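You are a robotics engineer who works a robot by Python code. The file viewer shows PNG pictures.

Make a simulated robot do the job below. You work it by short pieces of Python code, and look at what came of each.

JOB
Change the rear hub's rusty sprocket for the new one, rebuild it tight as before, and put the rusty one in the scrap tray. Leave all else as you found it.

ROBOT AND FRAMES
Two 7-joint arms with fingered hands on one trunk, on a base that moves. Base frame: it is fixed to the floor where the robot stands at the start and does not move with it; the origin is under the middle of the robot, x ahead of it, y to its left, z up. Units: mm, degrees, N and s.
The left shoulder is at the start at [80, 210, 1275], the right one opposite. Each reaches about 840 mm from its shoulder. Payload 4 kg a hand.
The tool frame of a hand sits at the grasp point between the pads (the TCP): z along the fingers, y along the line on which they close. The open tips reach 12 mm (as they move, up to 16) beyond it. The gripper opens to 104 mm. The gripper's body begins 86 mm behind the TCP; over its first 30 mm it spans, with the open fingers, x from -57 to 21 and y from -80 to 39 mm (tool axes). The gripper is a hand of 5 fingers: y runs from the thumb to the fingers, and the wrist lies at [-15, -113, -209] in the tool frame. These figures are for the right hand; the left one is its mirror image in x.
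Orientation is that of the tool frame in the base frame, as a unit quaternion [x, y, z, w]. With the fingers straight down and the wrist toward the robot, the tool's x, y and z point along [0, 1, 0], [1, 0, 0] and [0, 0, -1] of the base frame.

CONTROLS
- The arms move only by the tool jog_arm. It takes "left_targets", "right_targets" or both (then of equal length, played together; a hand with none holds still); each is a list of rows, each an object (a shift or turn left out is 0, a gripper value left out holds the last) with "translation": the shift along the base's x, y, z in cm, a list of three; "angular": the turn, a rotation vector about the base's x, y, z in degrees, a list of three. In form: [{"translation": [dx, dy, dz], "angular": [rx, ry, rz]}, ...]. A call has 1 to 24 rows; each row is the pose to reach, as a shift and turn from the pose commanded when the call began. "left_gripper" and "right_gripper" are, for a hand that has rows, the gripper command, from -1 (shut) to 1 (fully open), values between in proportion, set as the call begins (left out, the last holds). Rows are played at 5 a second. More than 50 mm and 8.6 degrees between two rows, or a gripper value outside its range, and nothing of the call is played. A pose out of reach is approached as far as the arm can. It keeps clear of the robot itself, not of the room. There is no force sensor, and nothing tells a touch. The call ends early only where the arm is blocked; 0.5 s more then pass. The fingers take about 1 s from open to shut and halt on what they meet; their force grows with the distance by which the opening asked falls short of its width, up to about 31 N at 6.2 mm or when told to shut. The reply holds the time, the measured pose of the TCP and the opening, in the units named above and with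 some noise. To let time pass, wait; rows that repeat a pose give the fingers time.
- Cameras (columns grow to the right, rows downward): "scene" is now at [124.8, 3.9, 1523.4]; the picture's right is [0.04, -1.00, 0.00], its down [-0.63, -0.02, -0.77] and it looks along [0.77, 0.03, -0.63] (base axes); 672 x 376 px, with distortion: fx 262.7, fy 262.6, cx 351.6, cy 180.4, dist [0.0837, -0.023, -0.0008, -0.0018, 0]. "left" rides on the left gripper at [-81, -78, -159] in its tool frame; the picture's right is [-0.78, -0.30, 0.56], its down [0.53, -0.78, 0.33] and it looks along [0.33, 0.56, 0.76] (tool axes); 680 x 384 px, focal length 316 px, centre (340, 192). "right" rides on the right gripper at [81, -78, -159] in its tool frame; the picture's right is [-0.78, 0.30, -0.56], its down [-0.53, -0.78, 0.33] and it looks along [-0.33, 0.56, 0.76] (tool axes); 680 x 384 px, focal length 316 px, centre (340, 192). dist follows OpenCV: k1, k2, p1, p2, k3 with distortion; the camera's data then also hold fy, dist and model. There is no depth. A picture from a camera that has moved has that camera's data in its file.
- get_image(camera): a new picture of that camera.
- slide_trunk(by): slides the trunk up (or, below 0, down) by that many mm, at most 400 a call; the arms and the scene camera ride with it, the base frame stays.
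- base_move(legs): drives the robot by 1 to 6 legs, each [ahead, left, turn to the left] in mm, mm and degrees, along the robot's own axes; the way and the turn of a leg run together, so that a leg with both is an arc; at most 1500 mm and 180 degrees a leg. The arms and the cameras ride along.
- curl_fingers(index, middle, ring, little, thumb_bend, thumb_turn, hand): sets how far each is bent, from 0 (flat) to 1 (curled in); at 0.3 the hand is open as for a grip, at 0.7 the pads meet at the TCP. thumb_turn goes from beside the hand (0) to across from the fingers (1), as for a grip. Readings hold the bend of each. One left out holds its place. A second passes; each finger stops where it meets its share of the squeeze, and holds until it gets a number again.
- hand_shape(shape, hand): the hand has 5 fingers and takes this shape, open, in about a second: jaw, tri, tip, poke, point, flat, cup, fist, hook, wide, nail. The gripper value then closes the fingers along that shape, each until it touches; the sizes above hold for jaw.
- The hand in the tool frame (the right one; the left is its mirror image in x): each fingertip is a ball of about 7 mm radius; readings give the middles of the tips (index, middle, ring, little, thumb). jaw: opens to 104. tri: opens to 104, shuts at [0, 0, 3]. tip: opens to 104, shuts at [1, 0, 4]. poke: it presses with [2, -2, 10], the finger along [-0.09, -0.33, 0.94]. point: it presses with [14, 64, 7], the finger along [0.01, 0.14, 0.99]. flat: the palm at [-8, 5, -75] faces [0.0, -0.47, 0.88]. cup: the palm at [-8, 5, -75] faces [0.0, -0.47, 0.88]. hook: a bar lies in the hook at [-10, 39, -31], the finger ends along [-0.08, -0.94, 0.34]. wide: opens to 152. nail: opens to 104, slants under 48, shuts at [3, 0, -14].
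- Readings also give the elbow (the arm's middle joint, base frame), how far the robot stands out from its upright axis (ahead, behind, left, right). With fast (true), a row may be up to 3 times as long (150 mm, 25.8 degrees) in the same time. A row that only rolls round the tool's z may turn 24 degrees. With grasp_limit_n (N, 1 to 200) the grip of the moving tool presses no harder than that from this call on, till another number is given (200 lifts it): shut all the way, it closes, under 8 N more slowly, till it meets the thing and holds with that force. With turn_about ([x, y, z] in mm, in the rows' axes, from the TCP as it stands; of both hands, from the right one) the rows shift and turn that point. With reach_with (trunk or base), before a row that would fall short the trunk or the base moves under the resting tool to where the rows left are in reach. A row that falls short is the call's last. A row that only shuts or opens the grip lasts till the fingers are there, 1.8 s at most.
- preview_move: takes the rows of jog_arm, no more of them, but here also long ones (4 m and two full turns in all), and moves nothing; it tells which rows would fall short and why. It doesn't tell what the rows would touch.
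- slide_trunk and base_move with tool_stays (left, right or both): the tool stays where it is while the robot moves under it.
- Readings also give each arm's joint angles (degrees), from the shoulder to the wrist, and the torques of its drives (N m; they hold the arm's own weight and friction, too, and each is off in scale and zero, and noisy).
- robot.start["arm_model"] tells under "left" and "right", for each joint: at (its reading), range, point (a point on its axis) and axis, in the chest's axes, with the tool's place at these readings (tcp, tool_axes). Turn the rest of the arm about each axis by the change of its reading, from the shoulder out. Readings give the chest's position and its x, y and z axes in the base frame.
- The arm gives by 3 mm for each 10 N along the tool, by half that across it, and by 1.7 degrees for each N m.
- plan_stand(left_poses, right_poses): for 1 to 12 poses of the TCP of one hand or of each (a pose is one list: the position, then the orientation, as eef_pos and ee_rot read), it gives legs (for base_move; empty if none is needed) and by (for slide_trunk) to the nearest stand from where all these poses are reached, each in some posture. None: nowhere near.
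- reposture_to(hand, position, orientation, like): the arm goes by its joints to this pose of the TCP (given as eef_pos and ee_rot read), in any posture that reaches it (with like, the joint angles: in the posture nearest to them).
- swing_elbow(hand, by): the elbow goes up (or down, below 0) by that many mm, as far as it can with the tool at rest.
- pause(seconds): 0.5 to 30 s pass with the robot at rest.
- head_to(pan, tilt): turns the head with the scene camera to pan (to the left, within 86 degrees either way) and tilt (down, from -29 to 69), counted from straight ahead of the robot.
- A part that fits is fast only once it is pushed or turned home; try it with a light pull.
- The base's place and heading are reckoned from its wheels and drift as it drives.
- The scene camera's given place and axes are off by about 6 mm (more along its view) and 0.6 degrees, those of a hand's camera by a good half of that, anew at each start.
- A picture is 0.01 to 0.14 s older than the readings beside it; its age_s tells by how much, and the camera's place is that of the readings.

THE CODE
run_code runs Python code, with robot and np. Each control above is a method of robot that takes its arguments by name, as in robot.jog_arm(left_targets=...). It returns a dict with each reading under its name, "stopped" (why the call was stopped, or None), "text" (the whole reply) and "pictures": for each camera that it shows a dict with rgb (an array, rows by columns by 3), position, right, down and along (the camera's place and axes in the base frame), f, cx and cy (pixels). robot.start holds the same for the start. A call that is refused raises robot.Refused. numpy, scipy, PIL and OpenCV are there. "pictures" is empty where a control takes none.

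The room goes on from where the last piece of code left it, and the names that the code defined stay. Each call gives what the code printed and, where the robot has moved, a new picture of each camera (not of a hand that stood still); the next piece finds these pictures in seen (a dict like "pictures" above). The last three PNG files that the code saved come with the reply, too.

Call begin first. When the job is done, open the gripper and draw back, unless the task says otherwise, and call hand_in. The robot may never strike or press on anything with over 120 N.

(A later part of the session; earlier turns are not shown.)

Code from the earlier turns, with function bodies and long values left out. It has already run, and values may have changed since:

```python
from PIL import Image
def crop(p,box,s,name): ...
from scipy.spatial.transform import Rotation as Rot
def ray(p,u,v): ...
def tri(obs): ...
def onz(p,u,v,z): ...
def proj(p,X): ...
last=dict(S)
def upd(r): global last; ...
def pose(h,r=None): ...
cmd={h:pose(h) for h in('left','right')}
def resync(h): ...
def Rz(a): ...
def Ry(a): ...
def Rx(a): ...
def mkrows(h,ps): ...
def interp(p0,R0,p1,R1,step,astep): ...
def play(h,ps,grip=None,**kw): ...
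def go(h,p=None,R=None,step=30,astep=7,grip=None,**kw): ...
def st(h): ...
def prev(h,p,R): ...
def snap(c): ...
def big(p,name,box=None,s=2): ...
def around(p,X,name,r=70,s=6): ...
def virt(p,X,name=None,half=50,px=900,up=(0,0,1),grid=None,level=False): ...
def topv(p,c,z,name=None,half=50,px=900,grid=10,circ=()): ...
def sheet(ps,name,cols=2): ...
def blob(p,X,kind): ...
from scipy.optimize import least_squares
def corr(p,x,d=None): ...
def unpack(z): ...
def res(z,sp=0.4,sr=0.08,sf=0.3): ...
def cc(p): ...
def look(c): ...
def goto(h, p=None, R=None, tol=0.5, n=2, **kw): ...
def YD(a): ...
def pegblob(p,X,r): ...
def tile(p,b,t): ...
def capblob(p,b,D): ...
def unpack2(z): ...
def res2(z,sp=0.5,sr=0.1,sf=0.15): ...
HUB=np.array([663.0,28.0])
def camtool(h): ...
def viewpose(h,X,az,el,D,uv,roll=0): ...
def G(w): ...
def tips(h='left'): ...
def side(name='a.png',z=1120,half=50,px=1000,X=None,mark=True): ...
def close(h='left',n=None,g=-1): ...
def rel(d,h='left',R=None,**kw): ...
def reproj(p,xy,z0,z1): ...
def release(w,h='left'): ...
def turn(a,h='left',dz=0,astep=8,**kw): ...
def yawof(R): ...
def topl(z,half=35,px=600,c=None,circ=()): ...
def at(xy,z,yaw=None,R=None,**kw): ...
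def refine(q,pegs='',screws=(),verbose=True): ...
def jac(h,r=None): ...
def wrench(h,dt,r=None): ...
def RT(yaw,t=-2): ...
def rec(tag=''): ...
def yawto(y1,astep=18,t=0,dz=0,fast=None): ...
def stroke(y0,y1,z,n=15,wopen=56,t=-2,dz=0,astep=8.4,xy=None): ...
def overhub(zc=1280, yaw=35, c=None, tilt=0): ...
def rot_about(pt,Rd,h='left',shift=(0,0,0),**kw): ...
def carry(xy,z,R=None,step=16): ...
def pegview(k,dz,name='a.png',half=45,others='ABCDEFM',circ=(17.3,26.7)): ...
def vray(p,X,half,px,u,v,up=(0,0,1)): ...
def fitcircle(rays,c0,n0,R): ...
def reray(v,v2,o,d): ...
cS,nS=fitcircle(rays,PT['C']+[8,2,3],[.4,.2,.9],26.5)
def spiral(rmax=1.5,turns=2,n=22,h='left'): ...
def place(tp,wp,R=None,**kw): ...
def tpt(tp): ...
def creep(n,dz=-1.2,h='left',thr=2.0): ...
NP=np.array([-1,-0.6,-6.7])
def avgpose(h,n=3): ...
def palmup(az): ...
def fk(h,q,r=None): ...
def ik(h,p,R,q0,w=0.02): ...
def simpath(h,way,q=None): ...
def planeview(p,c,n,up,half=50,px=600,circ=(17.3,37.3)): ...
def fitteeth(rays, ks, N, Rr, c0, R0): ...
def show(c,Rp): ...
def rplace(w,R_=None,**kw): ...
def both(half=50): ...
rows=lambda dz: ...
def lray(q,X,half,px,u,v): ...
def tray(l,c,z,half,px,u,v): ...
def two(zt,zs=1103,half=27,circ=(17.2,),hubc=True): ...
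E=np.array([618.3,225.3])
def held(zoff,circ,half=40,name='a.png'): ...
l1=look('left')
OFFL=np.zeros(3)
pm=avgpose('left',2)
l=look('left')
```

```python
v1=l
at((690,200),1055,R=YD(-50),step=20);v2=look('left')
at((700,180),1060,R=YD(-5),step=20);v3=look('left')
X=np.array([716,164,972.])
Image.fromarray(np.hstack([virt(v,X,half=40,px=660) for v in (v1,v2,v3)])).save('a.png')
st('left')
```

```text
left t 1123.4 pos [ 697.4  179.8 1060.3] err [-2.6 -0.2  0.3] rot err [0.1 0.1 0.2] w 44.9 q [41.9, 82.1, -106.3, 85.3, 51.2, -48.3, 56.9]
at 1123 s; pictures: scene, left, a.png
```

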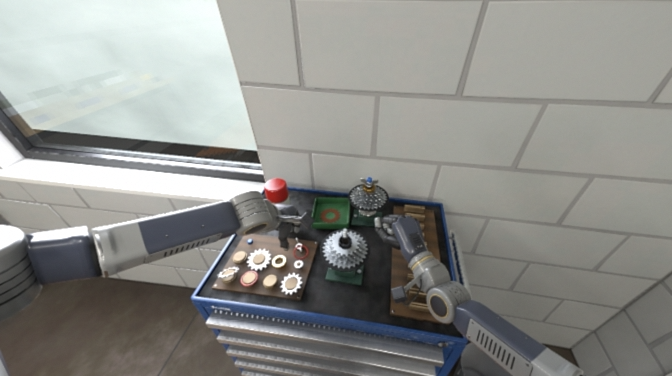

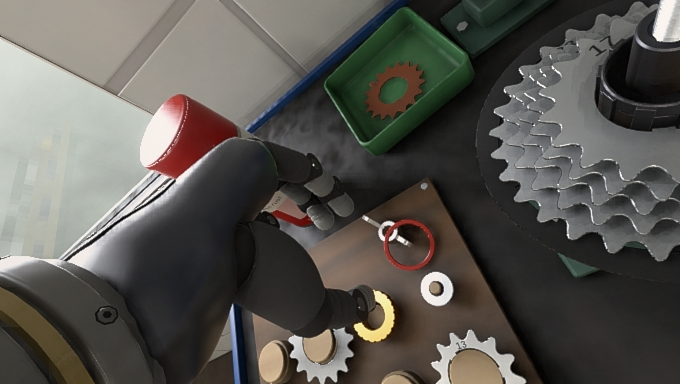

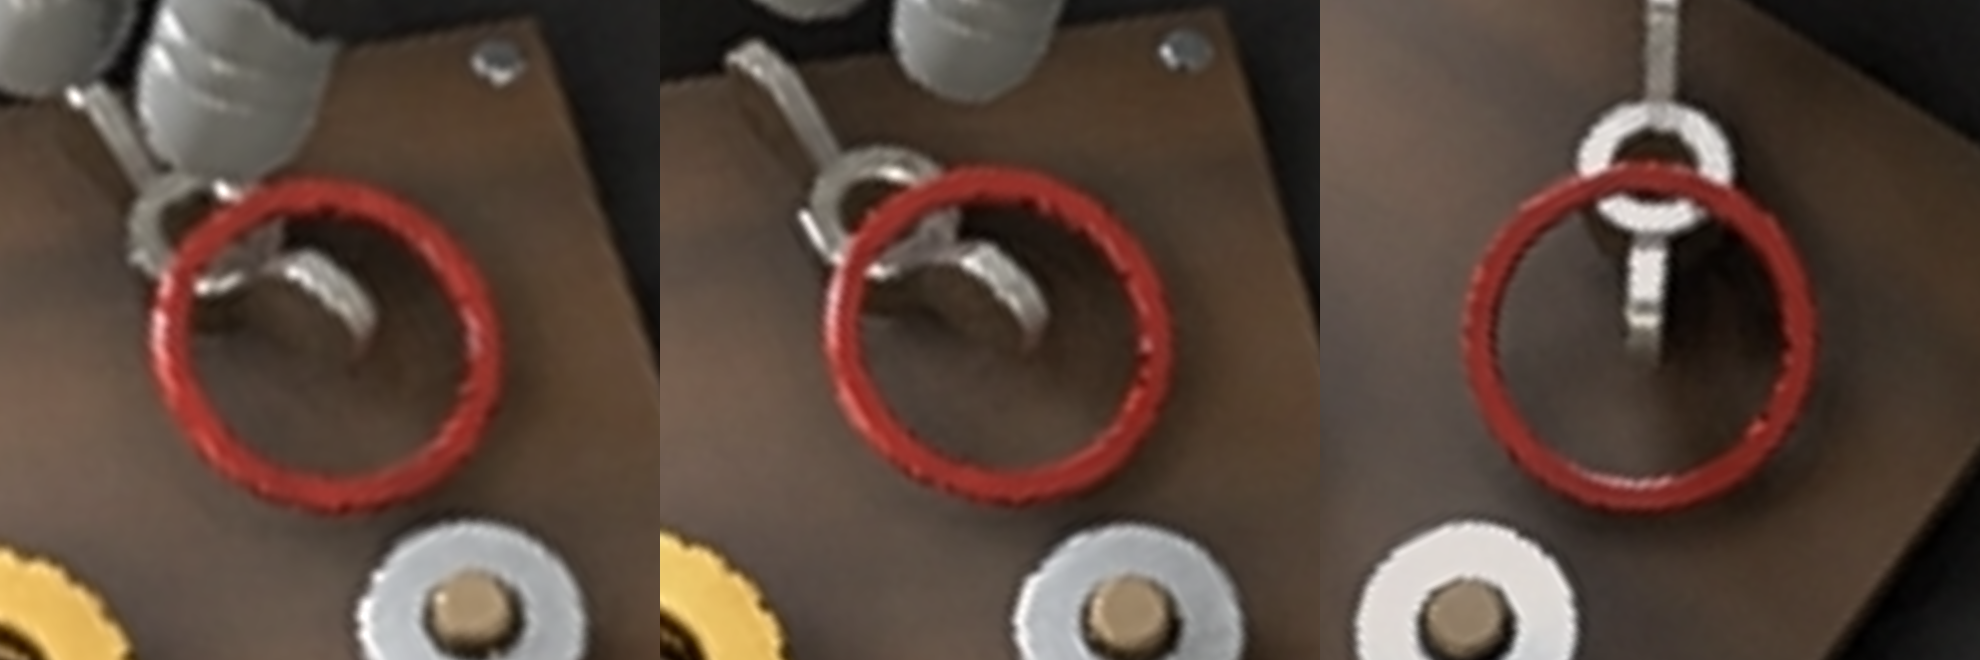

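```python
def redrays(v,X,half=27,px=270,N=300):
    im=virt(v,X,half=half,px=px).astype(float);r,g,b=im[...,0],im[...,1],im[...,2]
    m=(r>1.75*g)&(r>70)&(np.abs(g-b)<0.22*r)
    ys,xs=np.nonzero(m);i=np.random.RandomState(0).permutation(len(xs))[:N]
    return [vray(v,X,half,px,xs[j]+.5,ys[j]+.5) for j in i]
def ringfit(rays,c0,n0,R=19.2):
    O=np.array([o for o,d in rays]);D=np.array([d for o,d in rays])
    def un(z):
        n=np.array([z[3],z[4],1.]);return z[:3],n/np.linalg.norm(n)
    def f(z):
        c,n=un(z);P=O+D*(((c-O)@n)/(D@n))[:,None];return np.linalg.norm(P-c,axis=1)-R
    s=least_squares(f,np.r_[c0,n0[0]/n0[2],n0[1]/n0[2]]);c,n=un(s.x)
    print('centre',c.round(1),'tilt',np.degrees(np.arccos(n[2])).round(1),'downhill az',np.degrees(np.arctan2(n[1],n[0])).round(0),'rms',np.sqrt((s.fun**2).mean()).round(2));return c,n
vs=[refine(v,'EF',('s1','s2','s3','s4')[:0])[0] for v in (v1,v2,v3)]
for v in vs: ringfit(redrays(v,X),X,[-.25,-.1,1])
cS,nS=ringfit(sum([redrays(v,X) for v in vs],[]),X,[-.25,-.1,1])
cS,nS=ringfit(sum([redrays(v,X) for v in (v1,v2,v3)],[]),X,[-.25,-.1,1])
Image.fromarray(np.hstack([planeview(v,cS,nS,[1,0,0],half=40,px=660,circ=(17.3,21)) for v in (v1,v2,v3)])).save('a.png')
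```

```text
refine ['E', 'F'] [-0.41 -1.12  0.07 -0.12  0.03  0.12] rms 0.37
refine ['E', 'F'] [-1.6   0.31  0.76 -0.02  0.08  0.26] rms 0.4
Traceback (most recent call last):
  File "code140", line 14, in <module>
    vs=[refine(v,'EF',('s1','s2','s3','s4')[:0])[0] for v in (v1,v2,v3)]
        ~~~~~~^^^^^^^^^^^^^^^^^^^^^^^^^^^^^^^^^^
  File "code35", line 15, in refine
    s=least_squares(rs,np.zeros(6),loss='soft_l1')
  File "code35", line 14, in rs
    return np.r_[np.concatenate([(proj(qq,PT[k])[0]-b)/s for k,b,s in ob]),d/[2,2,2,.25,.25,.25]]
                 ~~~~~~~~~~~~~~^^^^^^^^^^^^^^^^^^^^^^^^^^^^^^^^^^^^^^^^^^^
ValueError: need at least one array to concatenate
at 1123 s; pictures: none, as the robot has not moved
```

```python
for v in (v1,v2,v3): ringfit(redrays(v,X),X,[-.25,-.1,1])
cS,nS=ringfit(sum([redrays(v,X) for v in (v1,v2,v3)],[]),X,[-.25,-.1,1])
Image.fromarray(np.hstack([planeview(v,cS,nS,[1,0,0],half=40,px=660,circ=(17.3,21)) for v in (v1,v2,v3)])).save('a.png')
upd(robot.hand_shape(shape='nail',hand='left'))
for w in (52,46,40,34,28):
    release(w);print(w,last['left_width'],last['left_fingertips'])
release(50)
```

```text
centre [711.7 165.3 976.2] tilt 15.6 downhill az -161.0 rms 1.55
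centre [714.1 163.  973.8] tilt 20.4 downhill az -164.0 rms 1.37
centre [711.7 162.8 979.8] tilt 18.3 downhill az 175.0 rms 1.13
centre [713.8 163.9 973.8] tilt 18.9 downhill az -166.0 rms 1.49
52 51.4 [[-0.3, 33.1, -11.5], [9.1, -4.3, -48.1], [25.4, -6.6, -55.8], [36.1, -7.9, -62.4], [-0.1, -34.6, -12.2]]
46 44.6 [[-1.5, 30.2, -13.6], [9.1, -3.0, -47.3], [25.1, -6.9, -54.7], [36.1, -7.9, -62.4], [-1.1, -31.5, -13.6]]
40 40.6 [[-1.3, 27.2, -12.2], [9.0, -2.7, -47.2], [24.8, -6.9, -54.9], [36.1, -7.9, -62.4], [-1.8, -28.3, -14.9]]
34 33.9 [[-1.8, 23.7, -14.1], [9.4, -4.5, -46.8], [24.6, -6.8, -55.2], [36.1, -7.9, -62.4], [-2.1, -24.8, -14.9]]
28 29.2 [[-1.8, 21.8, -14.3], [9.4, -4.5, -46.8], [25.3, -7.8, -55.0], [36.6, -7.7, -62.0], [-2.6, -21.4, -14.7]]
at 1134 s; pictures: scene, left, a.png
```

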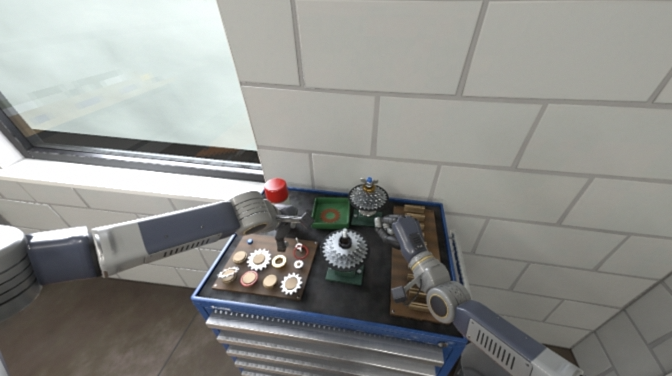

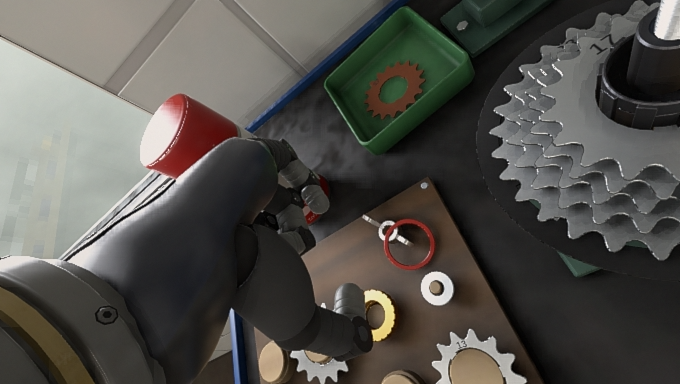

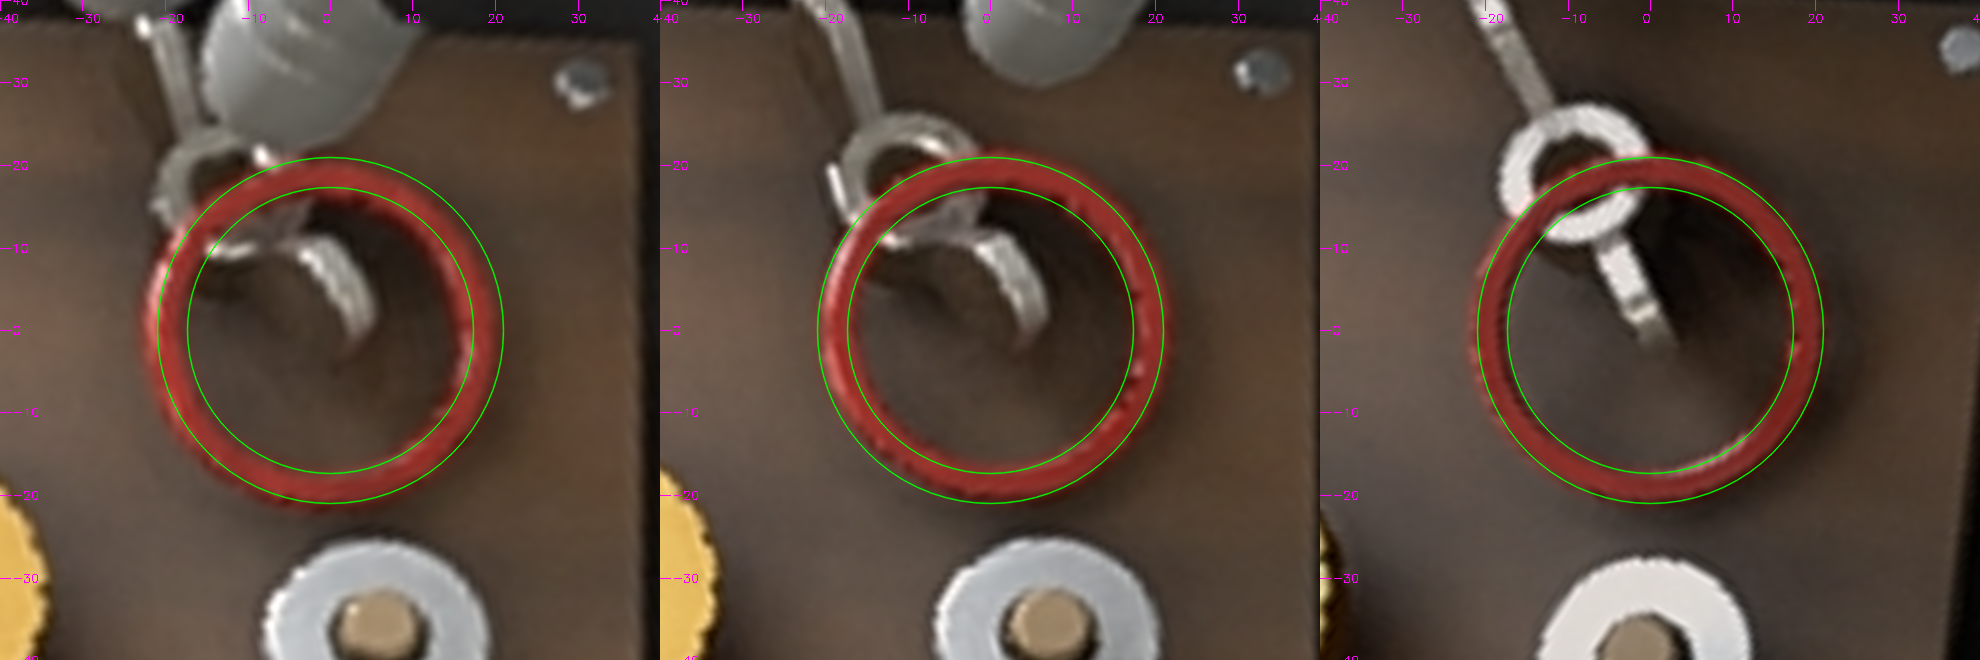

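```python
print(NP)
Rn=YD(-73)
cS=np.array([713.8,163.9,973.5])
at((700,185),1060,R=Rn,step=20)
place(NP,cS+[0,0,35],Rn,step=15)
place(NP,cS+[0,0,12],Rn,step=6);rec();print(tpt(NP))
l=look('left');c_,n_=ringfit(redrays(l,cS),cS,nS)
Image.fromarray(np.hstack([planeview(l,cS,nS,[1,0,0],half=45,px=900,circ=(17.3,21)),virt(l,cS,half=45,px=900)])).save('a.png')
```

```text
[-1.  -0.6 -6.7]
 -73.0 err [0.4 0.9 0.7] rerr 0.0 tq [0.43, 14.95, 4.06, 2.82, 0.46, 0.28, 0.31] [[-1.4, 31.8, -13.5], [9.4, -4.5, -46.8], [-0.7, -33.2, -13.6]]
[714.1 164.8 986.2]
centre [714.1 163.8 973.7] tilt 17.3 downhill az -167.0 rms 1.22
at 1140 s; pictures: scene, left, a.png
```

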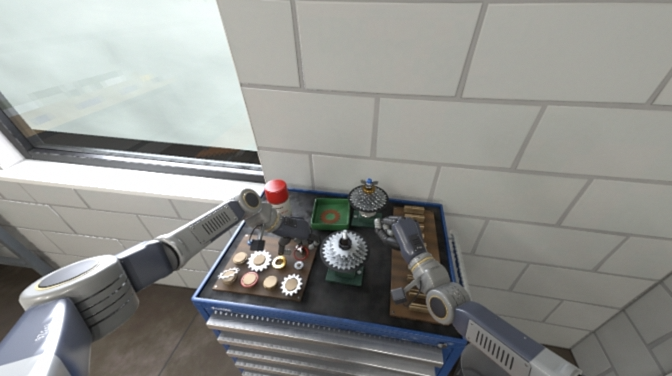

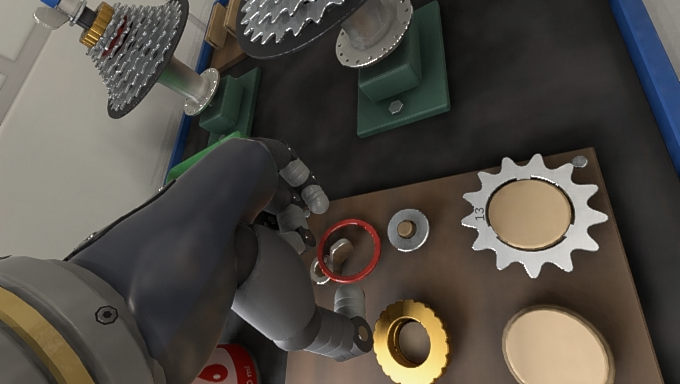

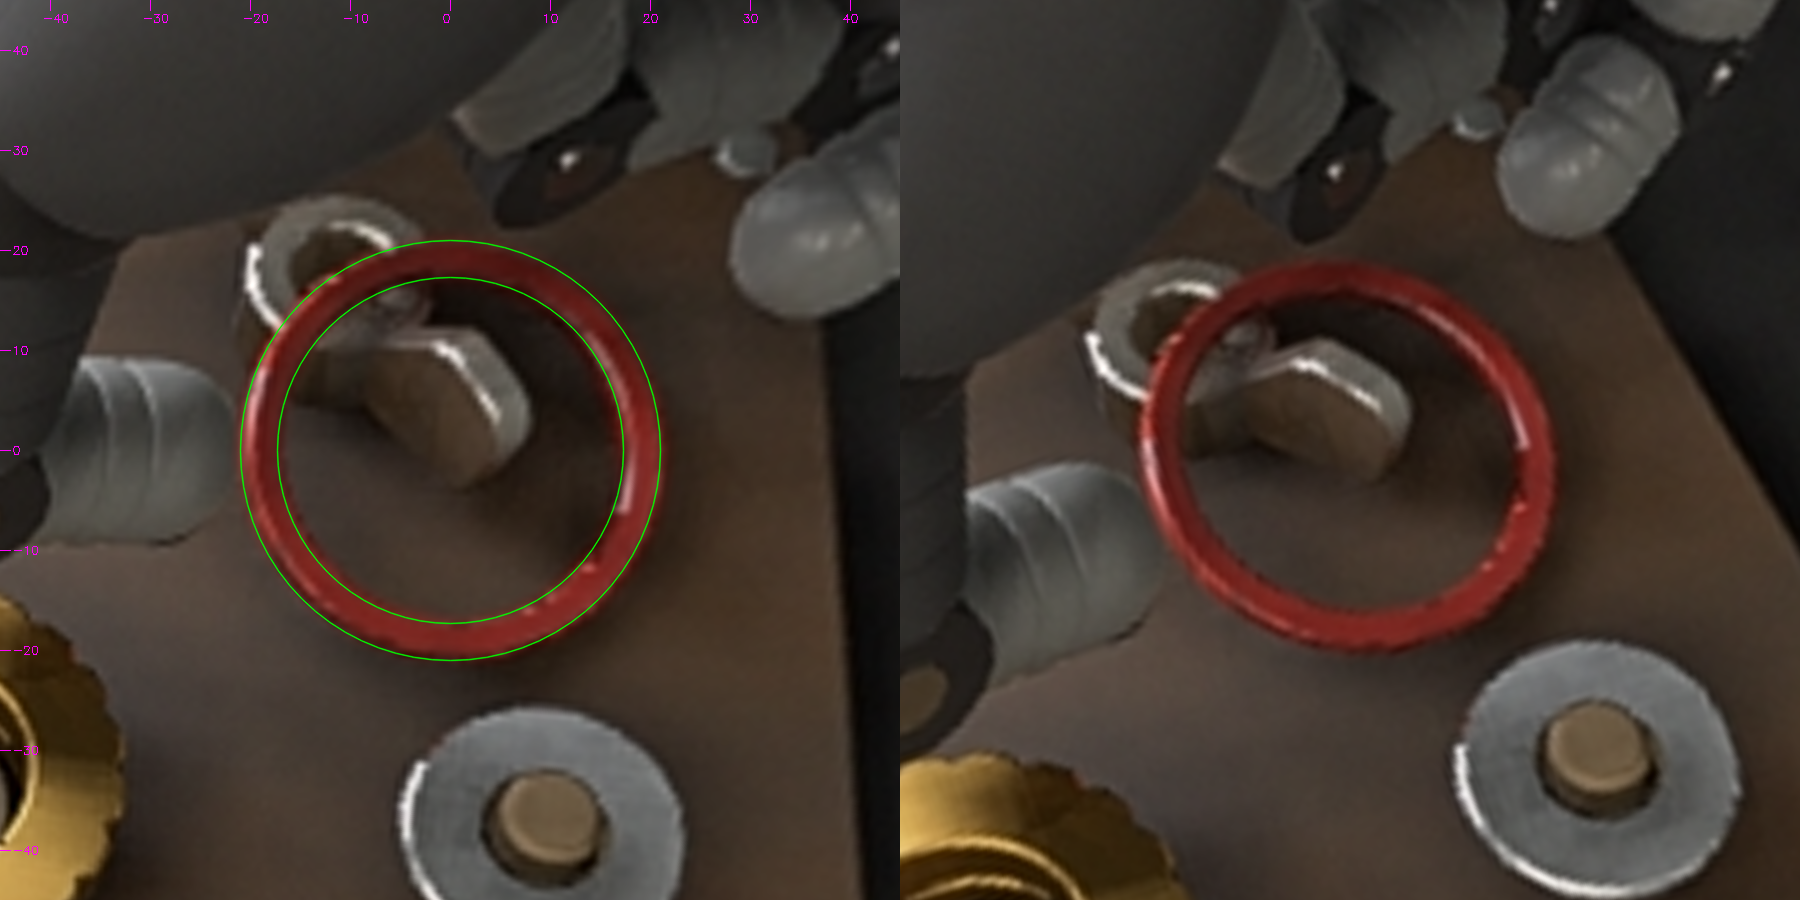

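```python
rel([0,-0.9,-13.2],step=4);rec();print(tpt(NP))
close('left',5)
def ringheld(name='a.png',n0=None):
    l=look('left');p,R=pose('left');X=p+R.apply(NP)
    c,n=ringfit(redrays(l,X),X,[0,0,1] if n0 is None else n0)
    print('in tool',R.inv().apply(c-p).round(1),R.inv().apply(n).round(2))
    if name: Image.fromarray(np.hstack([planeview(l,c,n,[1,0,0],half=40,px=800,circ=(17.3,21)),virt(l,c,half=40,px=800)])).save(name)
    return c,n
ringheld('b.png',nS)
if last['left_width']>25:
    rel([0,0,8],step=2.5);rec();ringheld('a.png',nS)
```

```text
-73.0 err [-0.8 -0.1  1.9] rerr 0.0 tq [1.2, 13.33, 3.0, 3.11, 0.23, 0.1, 0.3] [[-1.4, 31.8, -13.5], [9.4, -4.5, -46.8], [-0.7, -33.2, -13.6]]
[712.9 162.8 974.2]
closed w 35.3 tips [[-2.7, 25.5, -12.6], [8.7, -4.0, -56.1]] [-2.5, -27.3, -14.6]
centre [712.1 163.2 974.2] tilt 18.0 downhill az -144.0 rms 1.21
in tool [-2.   0.2 -8.3] [-0.29  0.1  -0.95]
 -73.0 err [-1.  -0.   1.2] rerr 0.0 tq [0.26, 14.59, 3.75, 2.88, 0.36, 0.31, 0.3] [[-2.7, 25.5, -12.6], [9.1, -2.2, -56.5], [-2.4, -25.9, -14.9]]
centre [712.9 163.1 983.5] tilt 18.5 downhill az -139.0 rms 1.24
in tool [-0.8 -0.7 -8.7] [-0.28  0.13 -0.95]
at 1144 s; pictures: scene, left, b.png, a.png
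```

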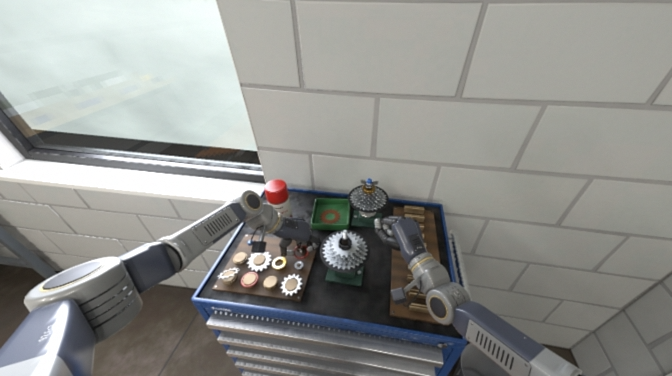

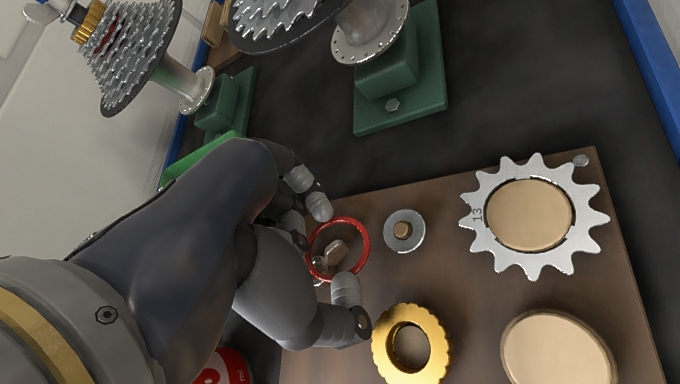

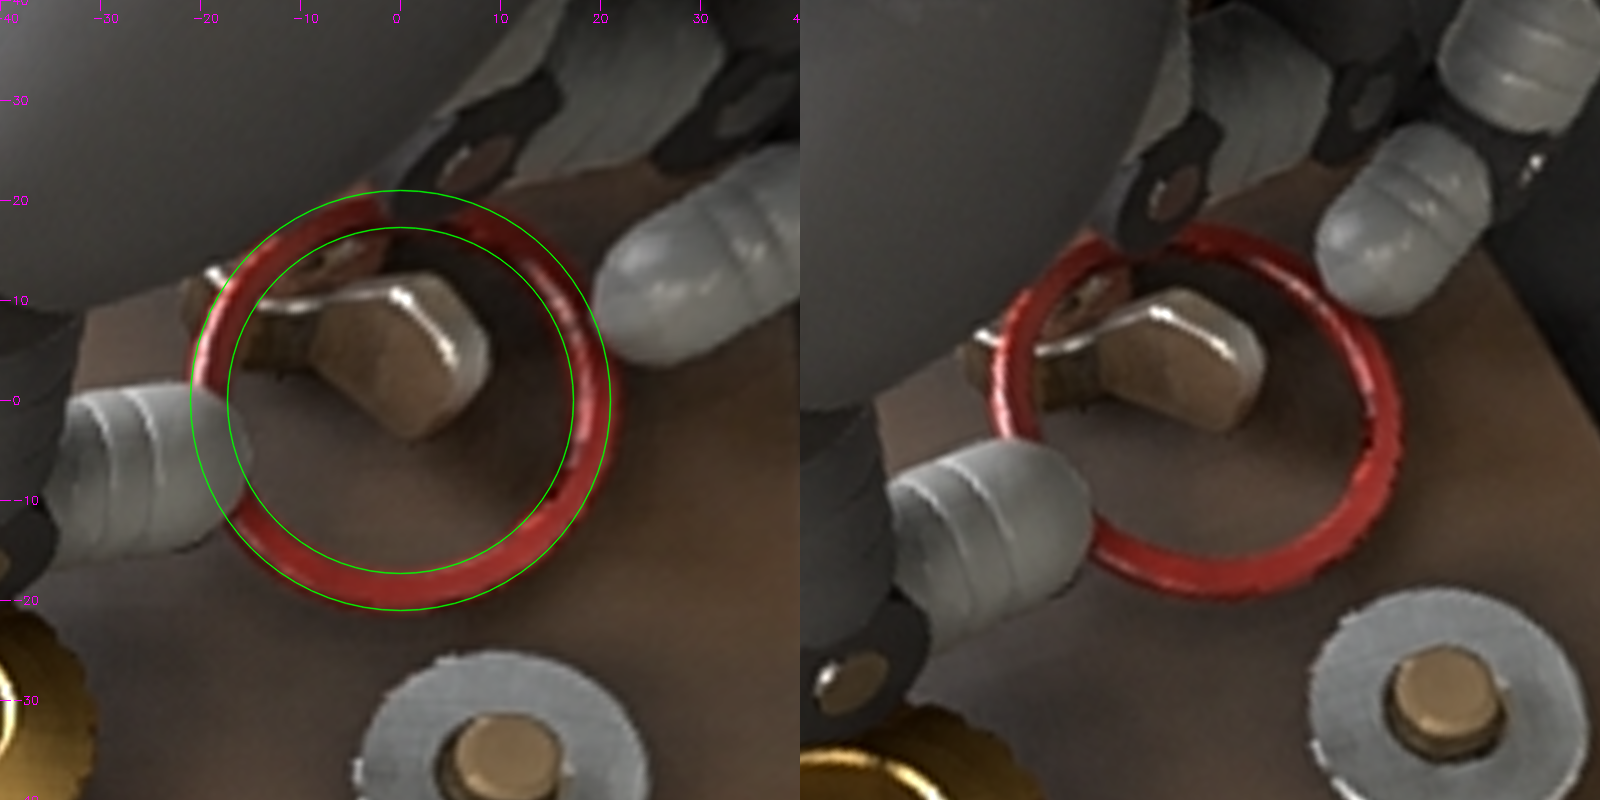

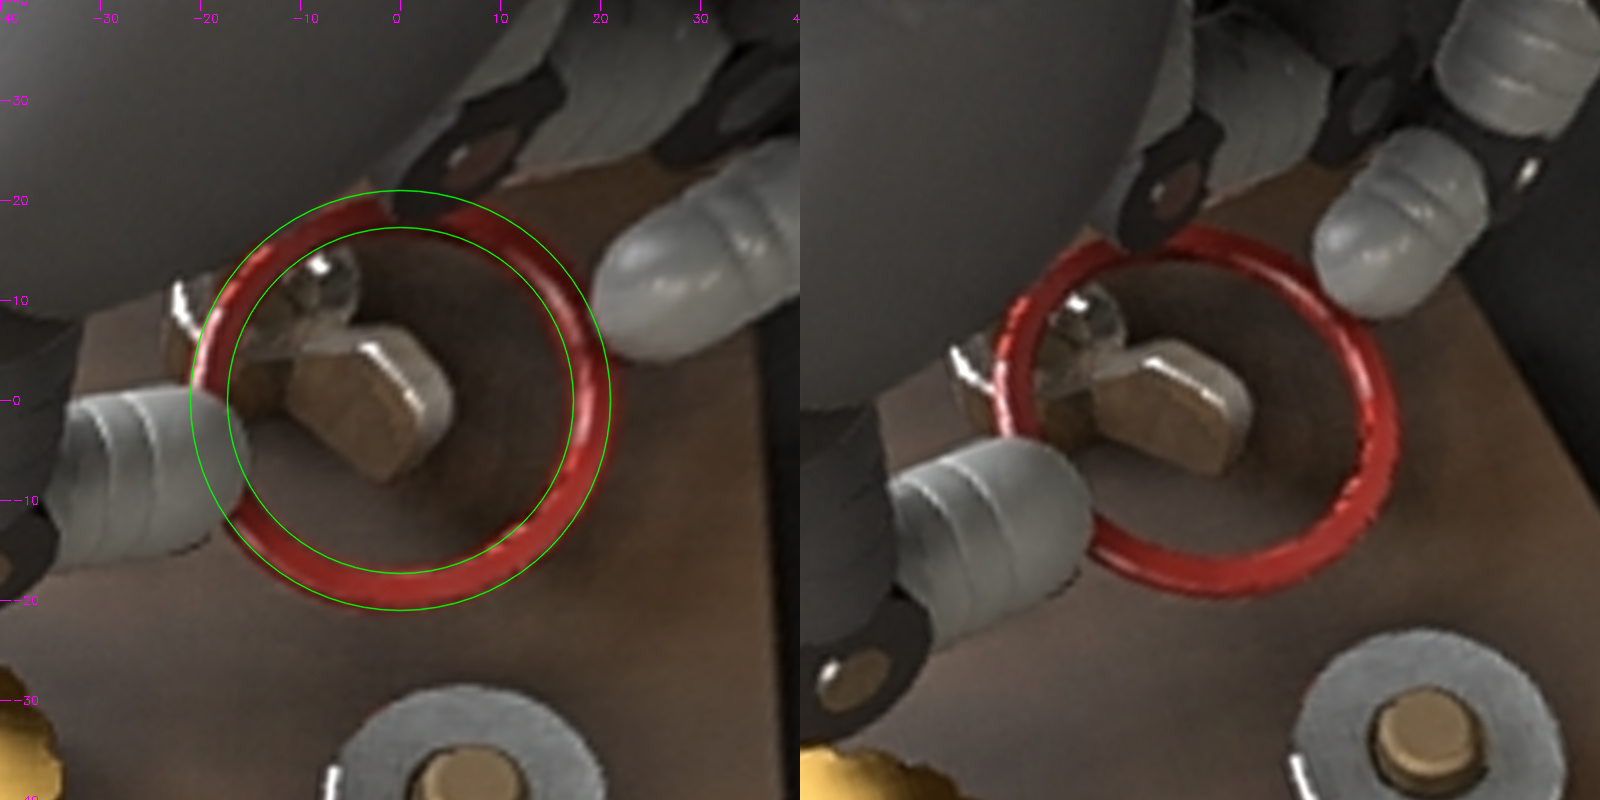

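```python
class Lost(Exception): pass
def gmove(p,R=None,wmin=25,step=8,astep=3,chunk=4):
    p0,R0=cmd['left'];R=R0 if R is None else R
    ps=interp(p0,R0,np.array(p,float)+OFFL,R,step,astep)
    for i in range(0,len(ps),chunk):
        r=play('left',ps[i:i+chunk])
        if r.get('stopped'): raise Lost('stopped')
        if last['left_width']<wmin: raise Lost('width %s'%last['left_width'])
def gplace(tp,wp,R=None,**kw):
    R=cmd['left'][1] if R is None else R
    gmove(np.array(wp,float)-R.apply(tp),R,**kw)
gplace(NP,[713,163.5,1002],step=4)
ringheld(None,nS)
gplace(NP,[715,215,1002],step=8,chunk=8);gplace(NP,[715,215,990],step=6)
for d in ([0,8,0],[0,-8,0],[8,0,0],[-8,0,0],[0,0,8],[0,0,-8]):
    gmove(cmd['left'][0]-OFFL+d)
upd(robot.pause(seconds=3));rec()
c,n=ringheld('a.png',nS)
```

```text
centre [ 710.8  164.2 1004.4] tilt 15.9 downhill az -143.0 rms 1.37
in tool [-1.8 -0.9 -7.5] [-0.25  0.09 -0.96]
 -73.0 err [ 0.8  0.8 -0.5] rerr 0.0 tq [0.38, 14.71, 3.79, 2.7, 0.46, 0.14, 0.27] [[-2.7, 25.5, -12.6], [9.1, -2.2, -56.5], [-2.4, -25.9, -14.9]]
centre [714.1 216.7 990.7] tilt 18.8 downhill az -141.0 rms 1.32
in tool [-2.2 -2.  -7.9] [-0.29  0.12 -0.95]
at 1155 s; pictures: scene, left, a.png
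```

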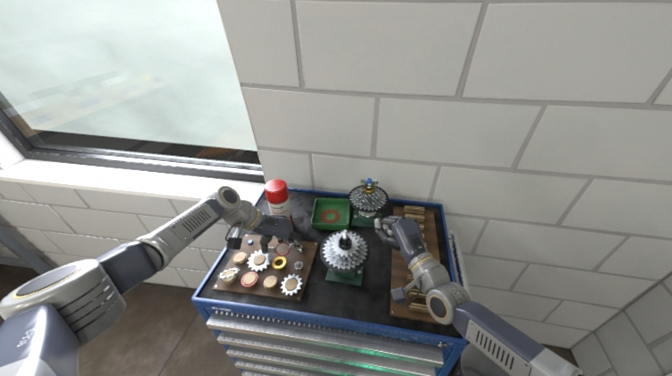

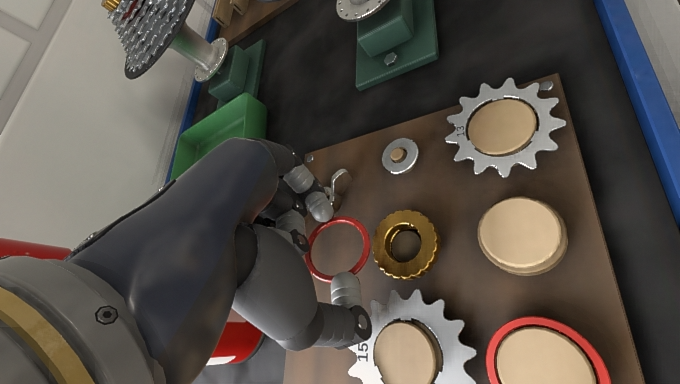

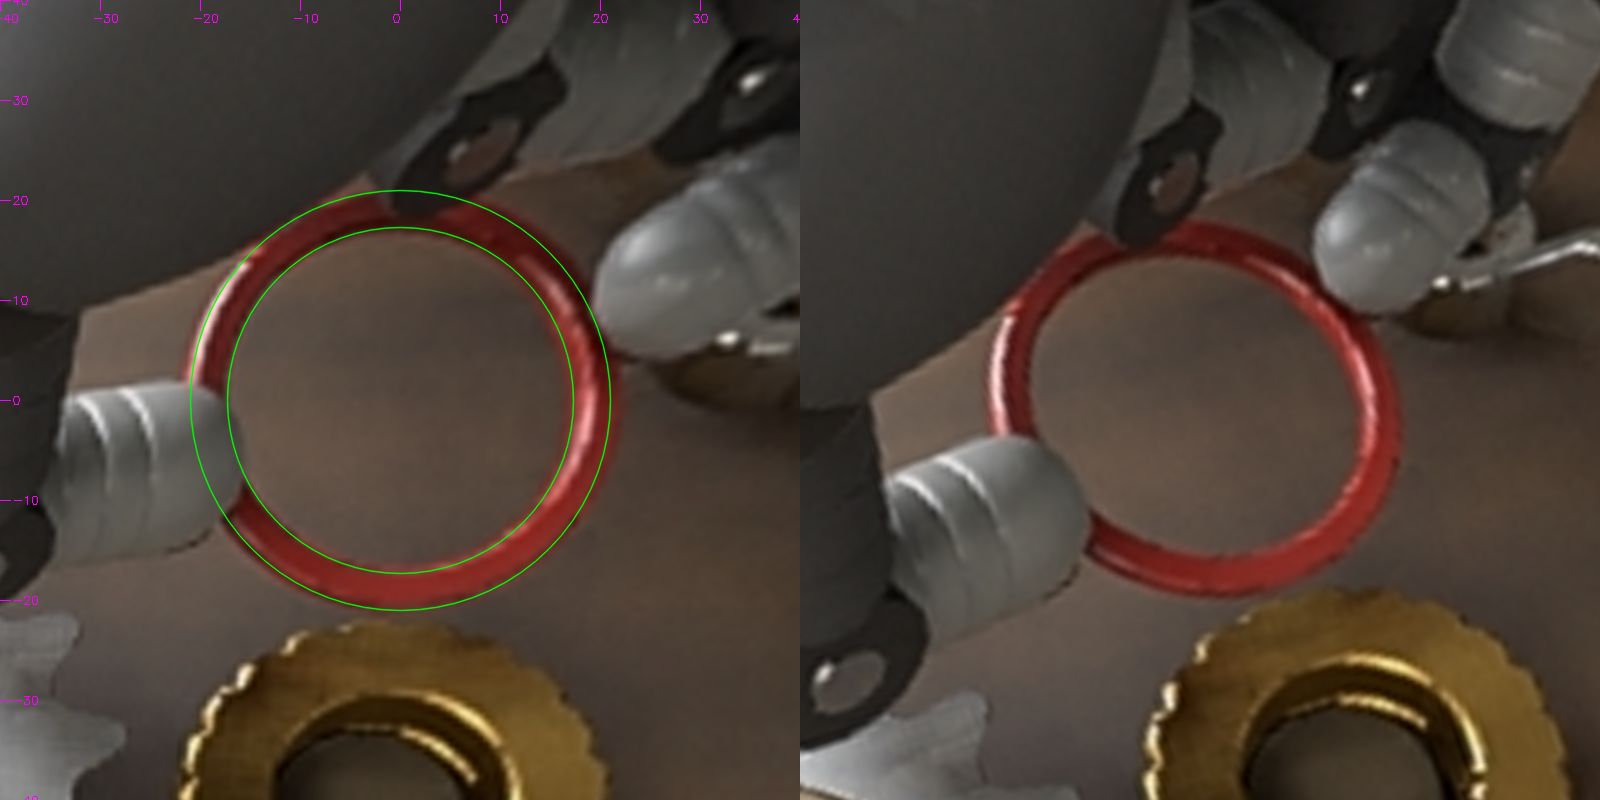

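```python
nT=np.array([-0.27,0.09,-0.96]);nT/=np.linalg.norm(nT);CP=np.array([-1.6,-1.0,-8.0])
Q=Rot.align_vectors([[0,0,-1]],[nT])[0]
RS=YD(-50)*Q
gplace(CP,[690,190,1050],RS,step=8,astep=3,chunk=6)
gplace(CP,[675,150,1152],step=10,chunk=6)
gplace(CP,[*HUB,1152],step=10,chunk=6);rec()
c,n=ringheld(None)
q,im=side('a.png',z=1135,half=50)
```

```text
-49.3 err [ 0.1 -0.7  1.4] rerr -0.1 tq [0.66, 11.71, 5.98, 1.84, 0.09, 0.78, 0.17] [[-1.5, 24.6, -12.7], [9.1, -2.2, -56.5], [-2.2, -25.8, -15.1]]
centre [ 663.9   28.7 1151.9] tilt 2.9 downhill az 45.0 rms 1.31
in tool [ 0.3 -1.7 -7. ] [-0.21  0.09 -0.97]
at 1166 s; pictures: scene, left, a.png
```

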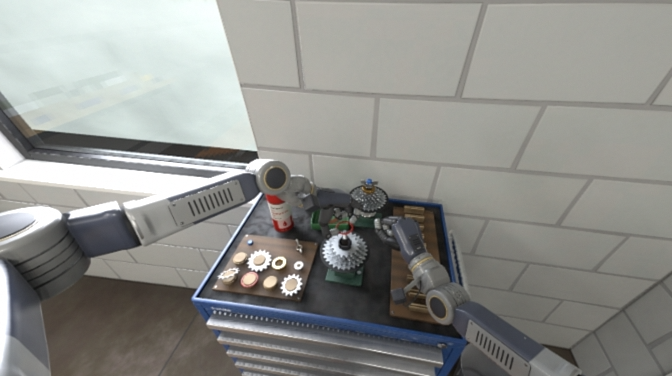

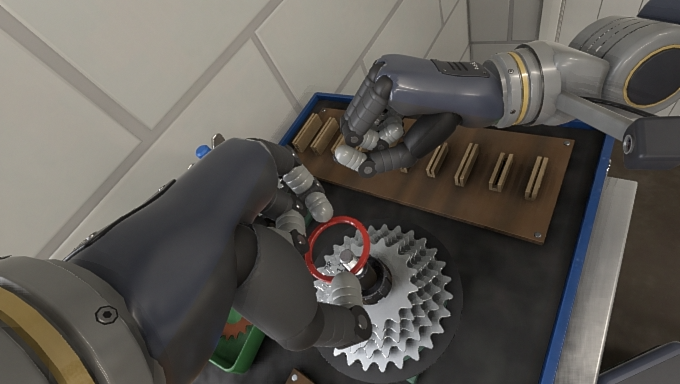

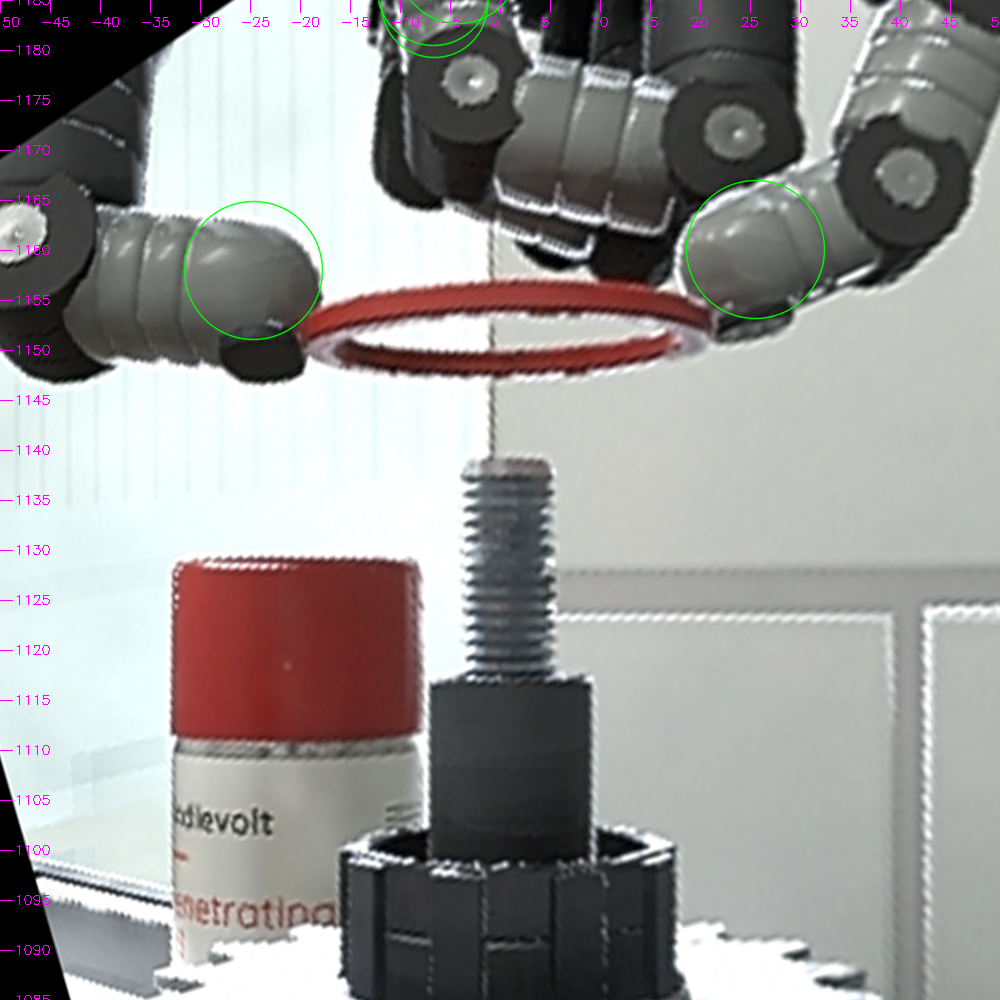

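```python
for z in (1135,1122,1114,1108,1105):
    gplace(CP,[*HUB,z],step=4);rec()
    if abs((pose('left')[0]-cmd['left'][0]+OFFL)[2])>4: break
c,n=ringheld(None)
l,q=two(c[2]+1.5,circ=(17.3,21))
```

```text
-49.3 err [-0.2  0.6  1.4] rerr -0.0 tq [0.2, 12.57, 5.63, 1.57, 0.11, 0.84, 0.2] [[-1.5, 24.1, -14.1], [8.6, -2.1, -54.6], [-0.8, -26.6, -14.1]]
 -49.3 err [ 0.6 -0.2 -0.6] rerr -0.0 tq [0.16, 12.89, 5.74, 1.92, 0.13, 0.85, 0.25] [[-1.5, 24.1, -14.1], [8.6, -2.1, -54.6], [-1.9, -27.2, -14.3]]
 -49.3 err [ 1.1  0.  -0.2] rerr -0.1 tq [0.35, 12.0, 6.34, 1.96, 0.22, 0.73, 0.23] [[-1.6, 25.0, -12.5], [8.6, -2.1, -54.6], [-2.2, -27.2, -15.3]]
 -49.3 err [ 0.9 -0.4  0. ] rerr 0.1 tq [0.13, 11.89, 5.81, 2.19, 0.04, 0.9, 0.19] [[-1.6, 25.0, -12.5], [8.6, -2.1, -54.6], [-2.2, -27.2, -15.3]]
 -49.3 err [ 0.1 -1.4  0.3] rerr -0.1 tq [0.73, 12.4, 5.88, 2.31, 0.11, 0.74, 0.25] [[-1.6, 25.0, -12.5], [8.6, -2.1, -54.6], [-2.2, -27.2, -15.3]]
centre [ 663.1   28.2 1105.7] tilt 3.8 downhill az 99.0 rms 1.05
in tool [-0.7 -2.2 -8.7] [-0.23  0.04 -0.97]
at 1171 s; pictures: scene, left, a.png
```

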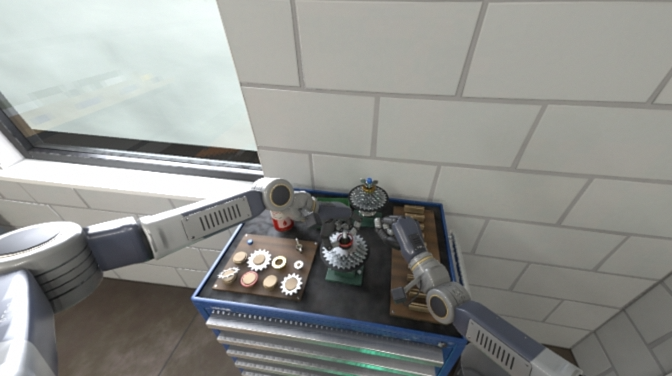

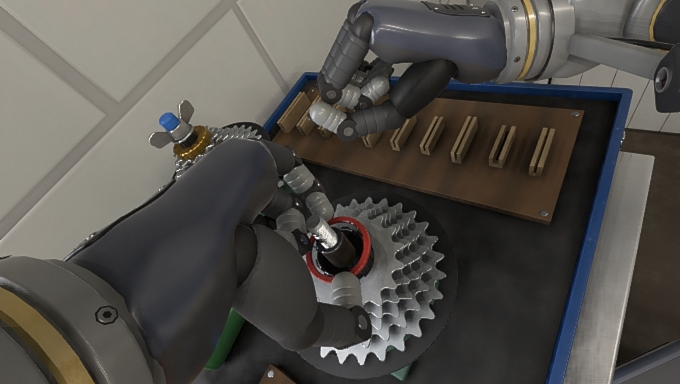

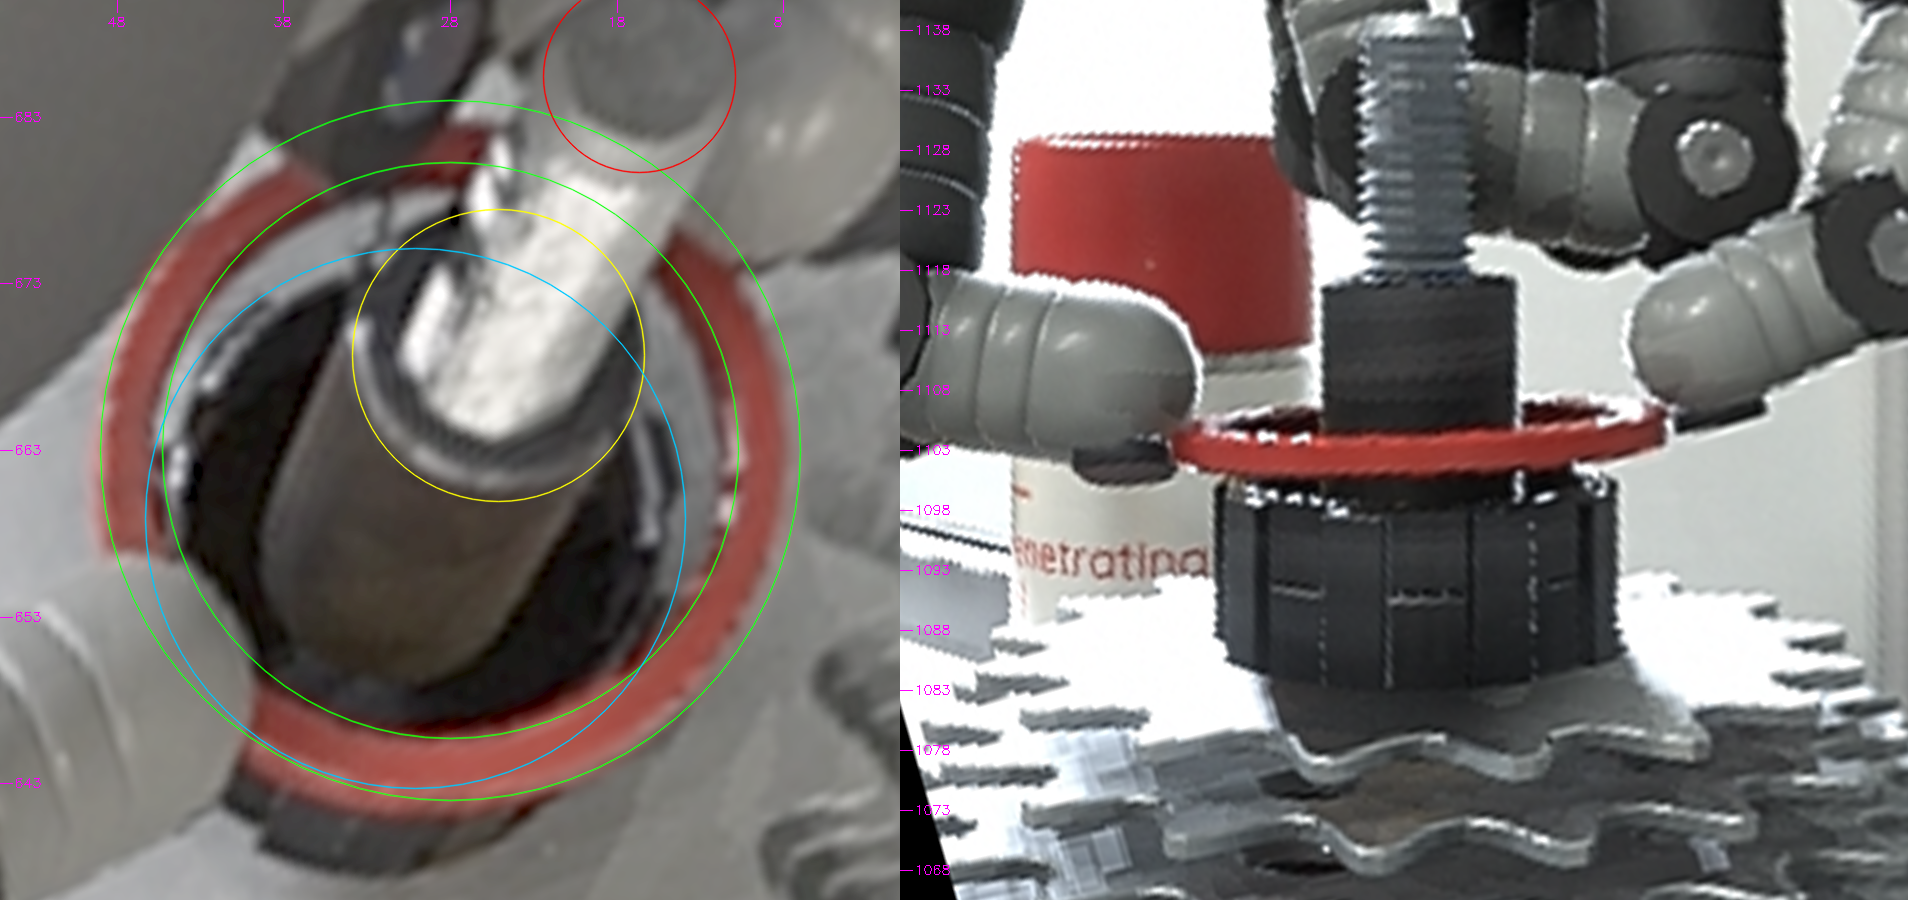

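```python
nn_=np.array([np.cos(np.radians(70)),np.sin(np.radians(70)),0])*np.sin(np.radians(3.5))+[0,0,1]
rot_about(np.array([*HUB,1105.]),Rot.align_vectors([[0,0,1]],[nn_])[0],shift=(0.7,0.4,0),astep=2);rec()
for i in range(5):
    rel([0,0,-1.3]);rec()
l,q=two(1100,circ=(17.3,21))
```

```text
-49.5 err [-0.6 -0.5  1.4] rerr 0.1 tq [0.11, 12.69, 5.77, 1.49, -0.01, 0.73, 0.28] [[-1.6, 25.0, -12.5], [8.6, -2.1, -54.6], [-2.2, -27.2, -15.3]]
 -49.5 err [-0.4 -0.6 -0. ] rerr 0.1 tq [0.25, 12.2, 5.98, 1.57, 0.0, 0.92, 0.21] [[-1.6, 25.0, -12.5], [8.6, -2.1, -54.6], [-2.2, -27.2, -15.3]]
 -49.5 err [-0.6 -0.4  0.7] rerr 0.1 tq [0.17, 11.95, 5.62, 1.49, 0.01, 0.79, 0.21] [[-1.6, 25.0, -12.5], [8.6, -2.1, -54.6], [-2.2, -27.2, -15.3]]
 -49.5 err [0.3 0.5 0.3] rerr 0.1 tq [0.09, 12.26, 5.74, 1.73, 0.14, 0.75, 0.26] [[-2.1, 24.1, -13.2], [8.6, -2.1, -54.6], [-2.2, -27.2, -15.3]]
 -49.5 err [-0.  -0.1 -0.5] rerr 0.1 tq [0.41, 12.48, 6.25, 1.31, 0.07, 0.91, 0.19] [[-2.1, 24.1, -13.2], [8.6, -2.1, -54.6], [-2.2, -27.2, -15.3]]
 -49.5 err [-1.1  1.1 -0.8] rerr 0.1 tq [0.19, 12.26, 5.71, 1.67, -0.06, 1.01, 0.18] [[-2.1, 24.1, -13.2], [8.6, -2.1, -54.6], [-2.2, -27.2, -15.3]]
at 1175 s; pictures: scene, left, a.png
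```

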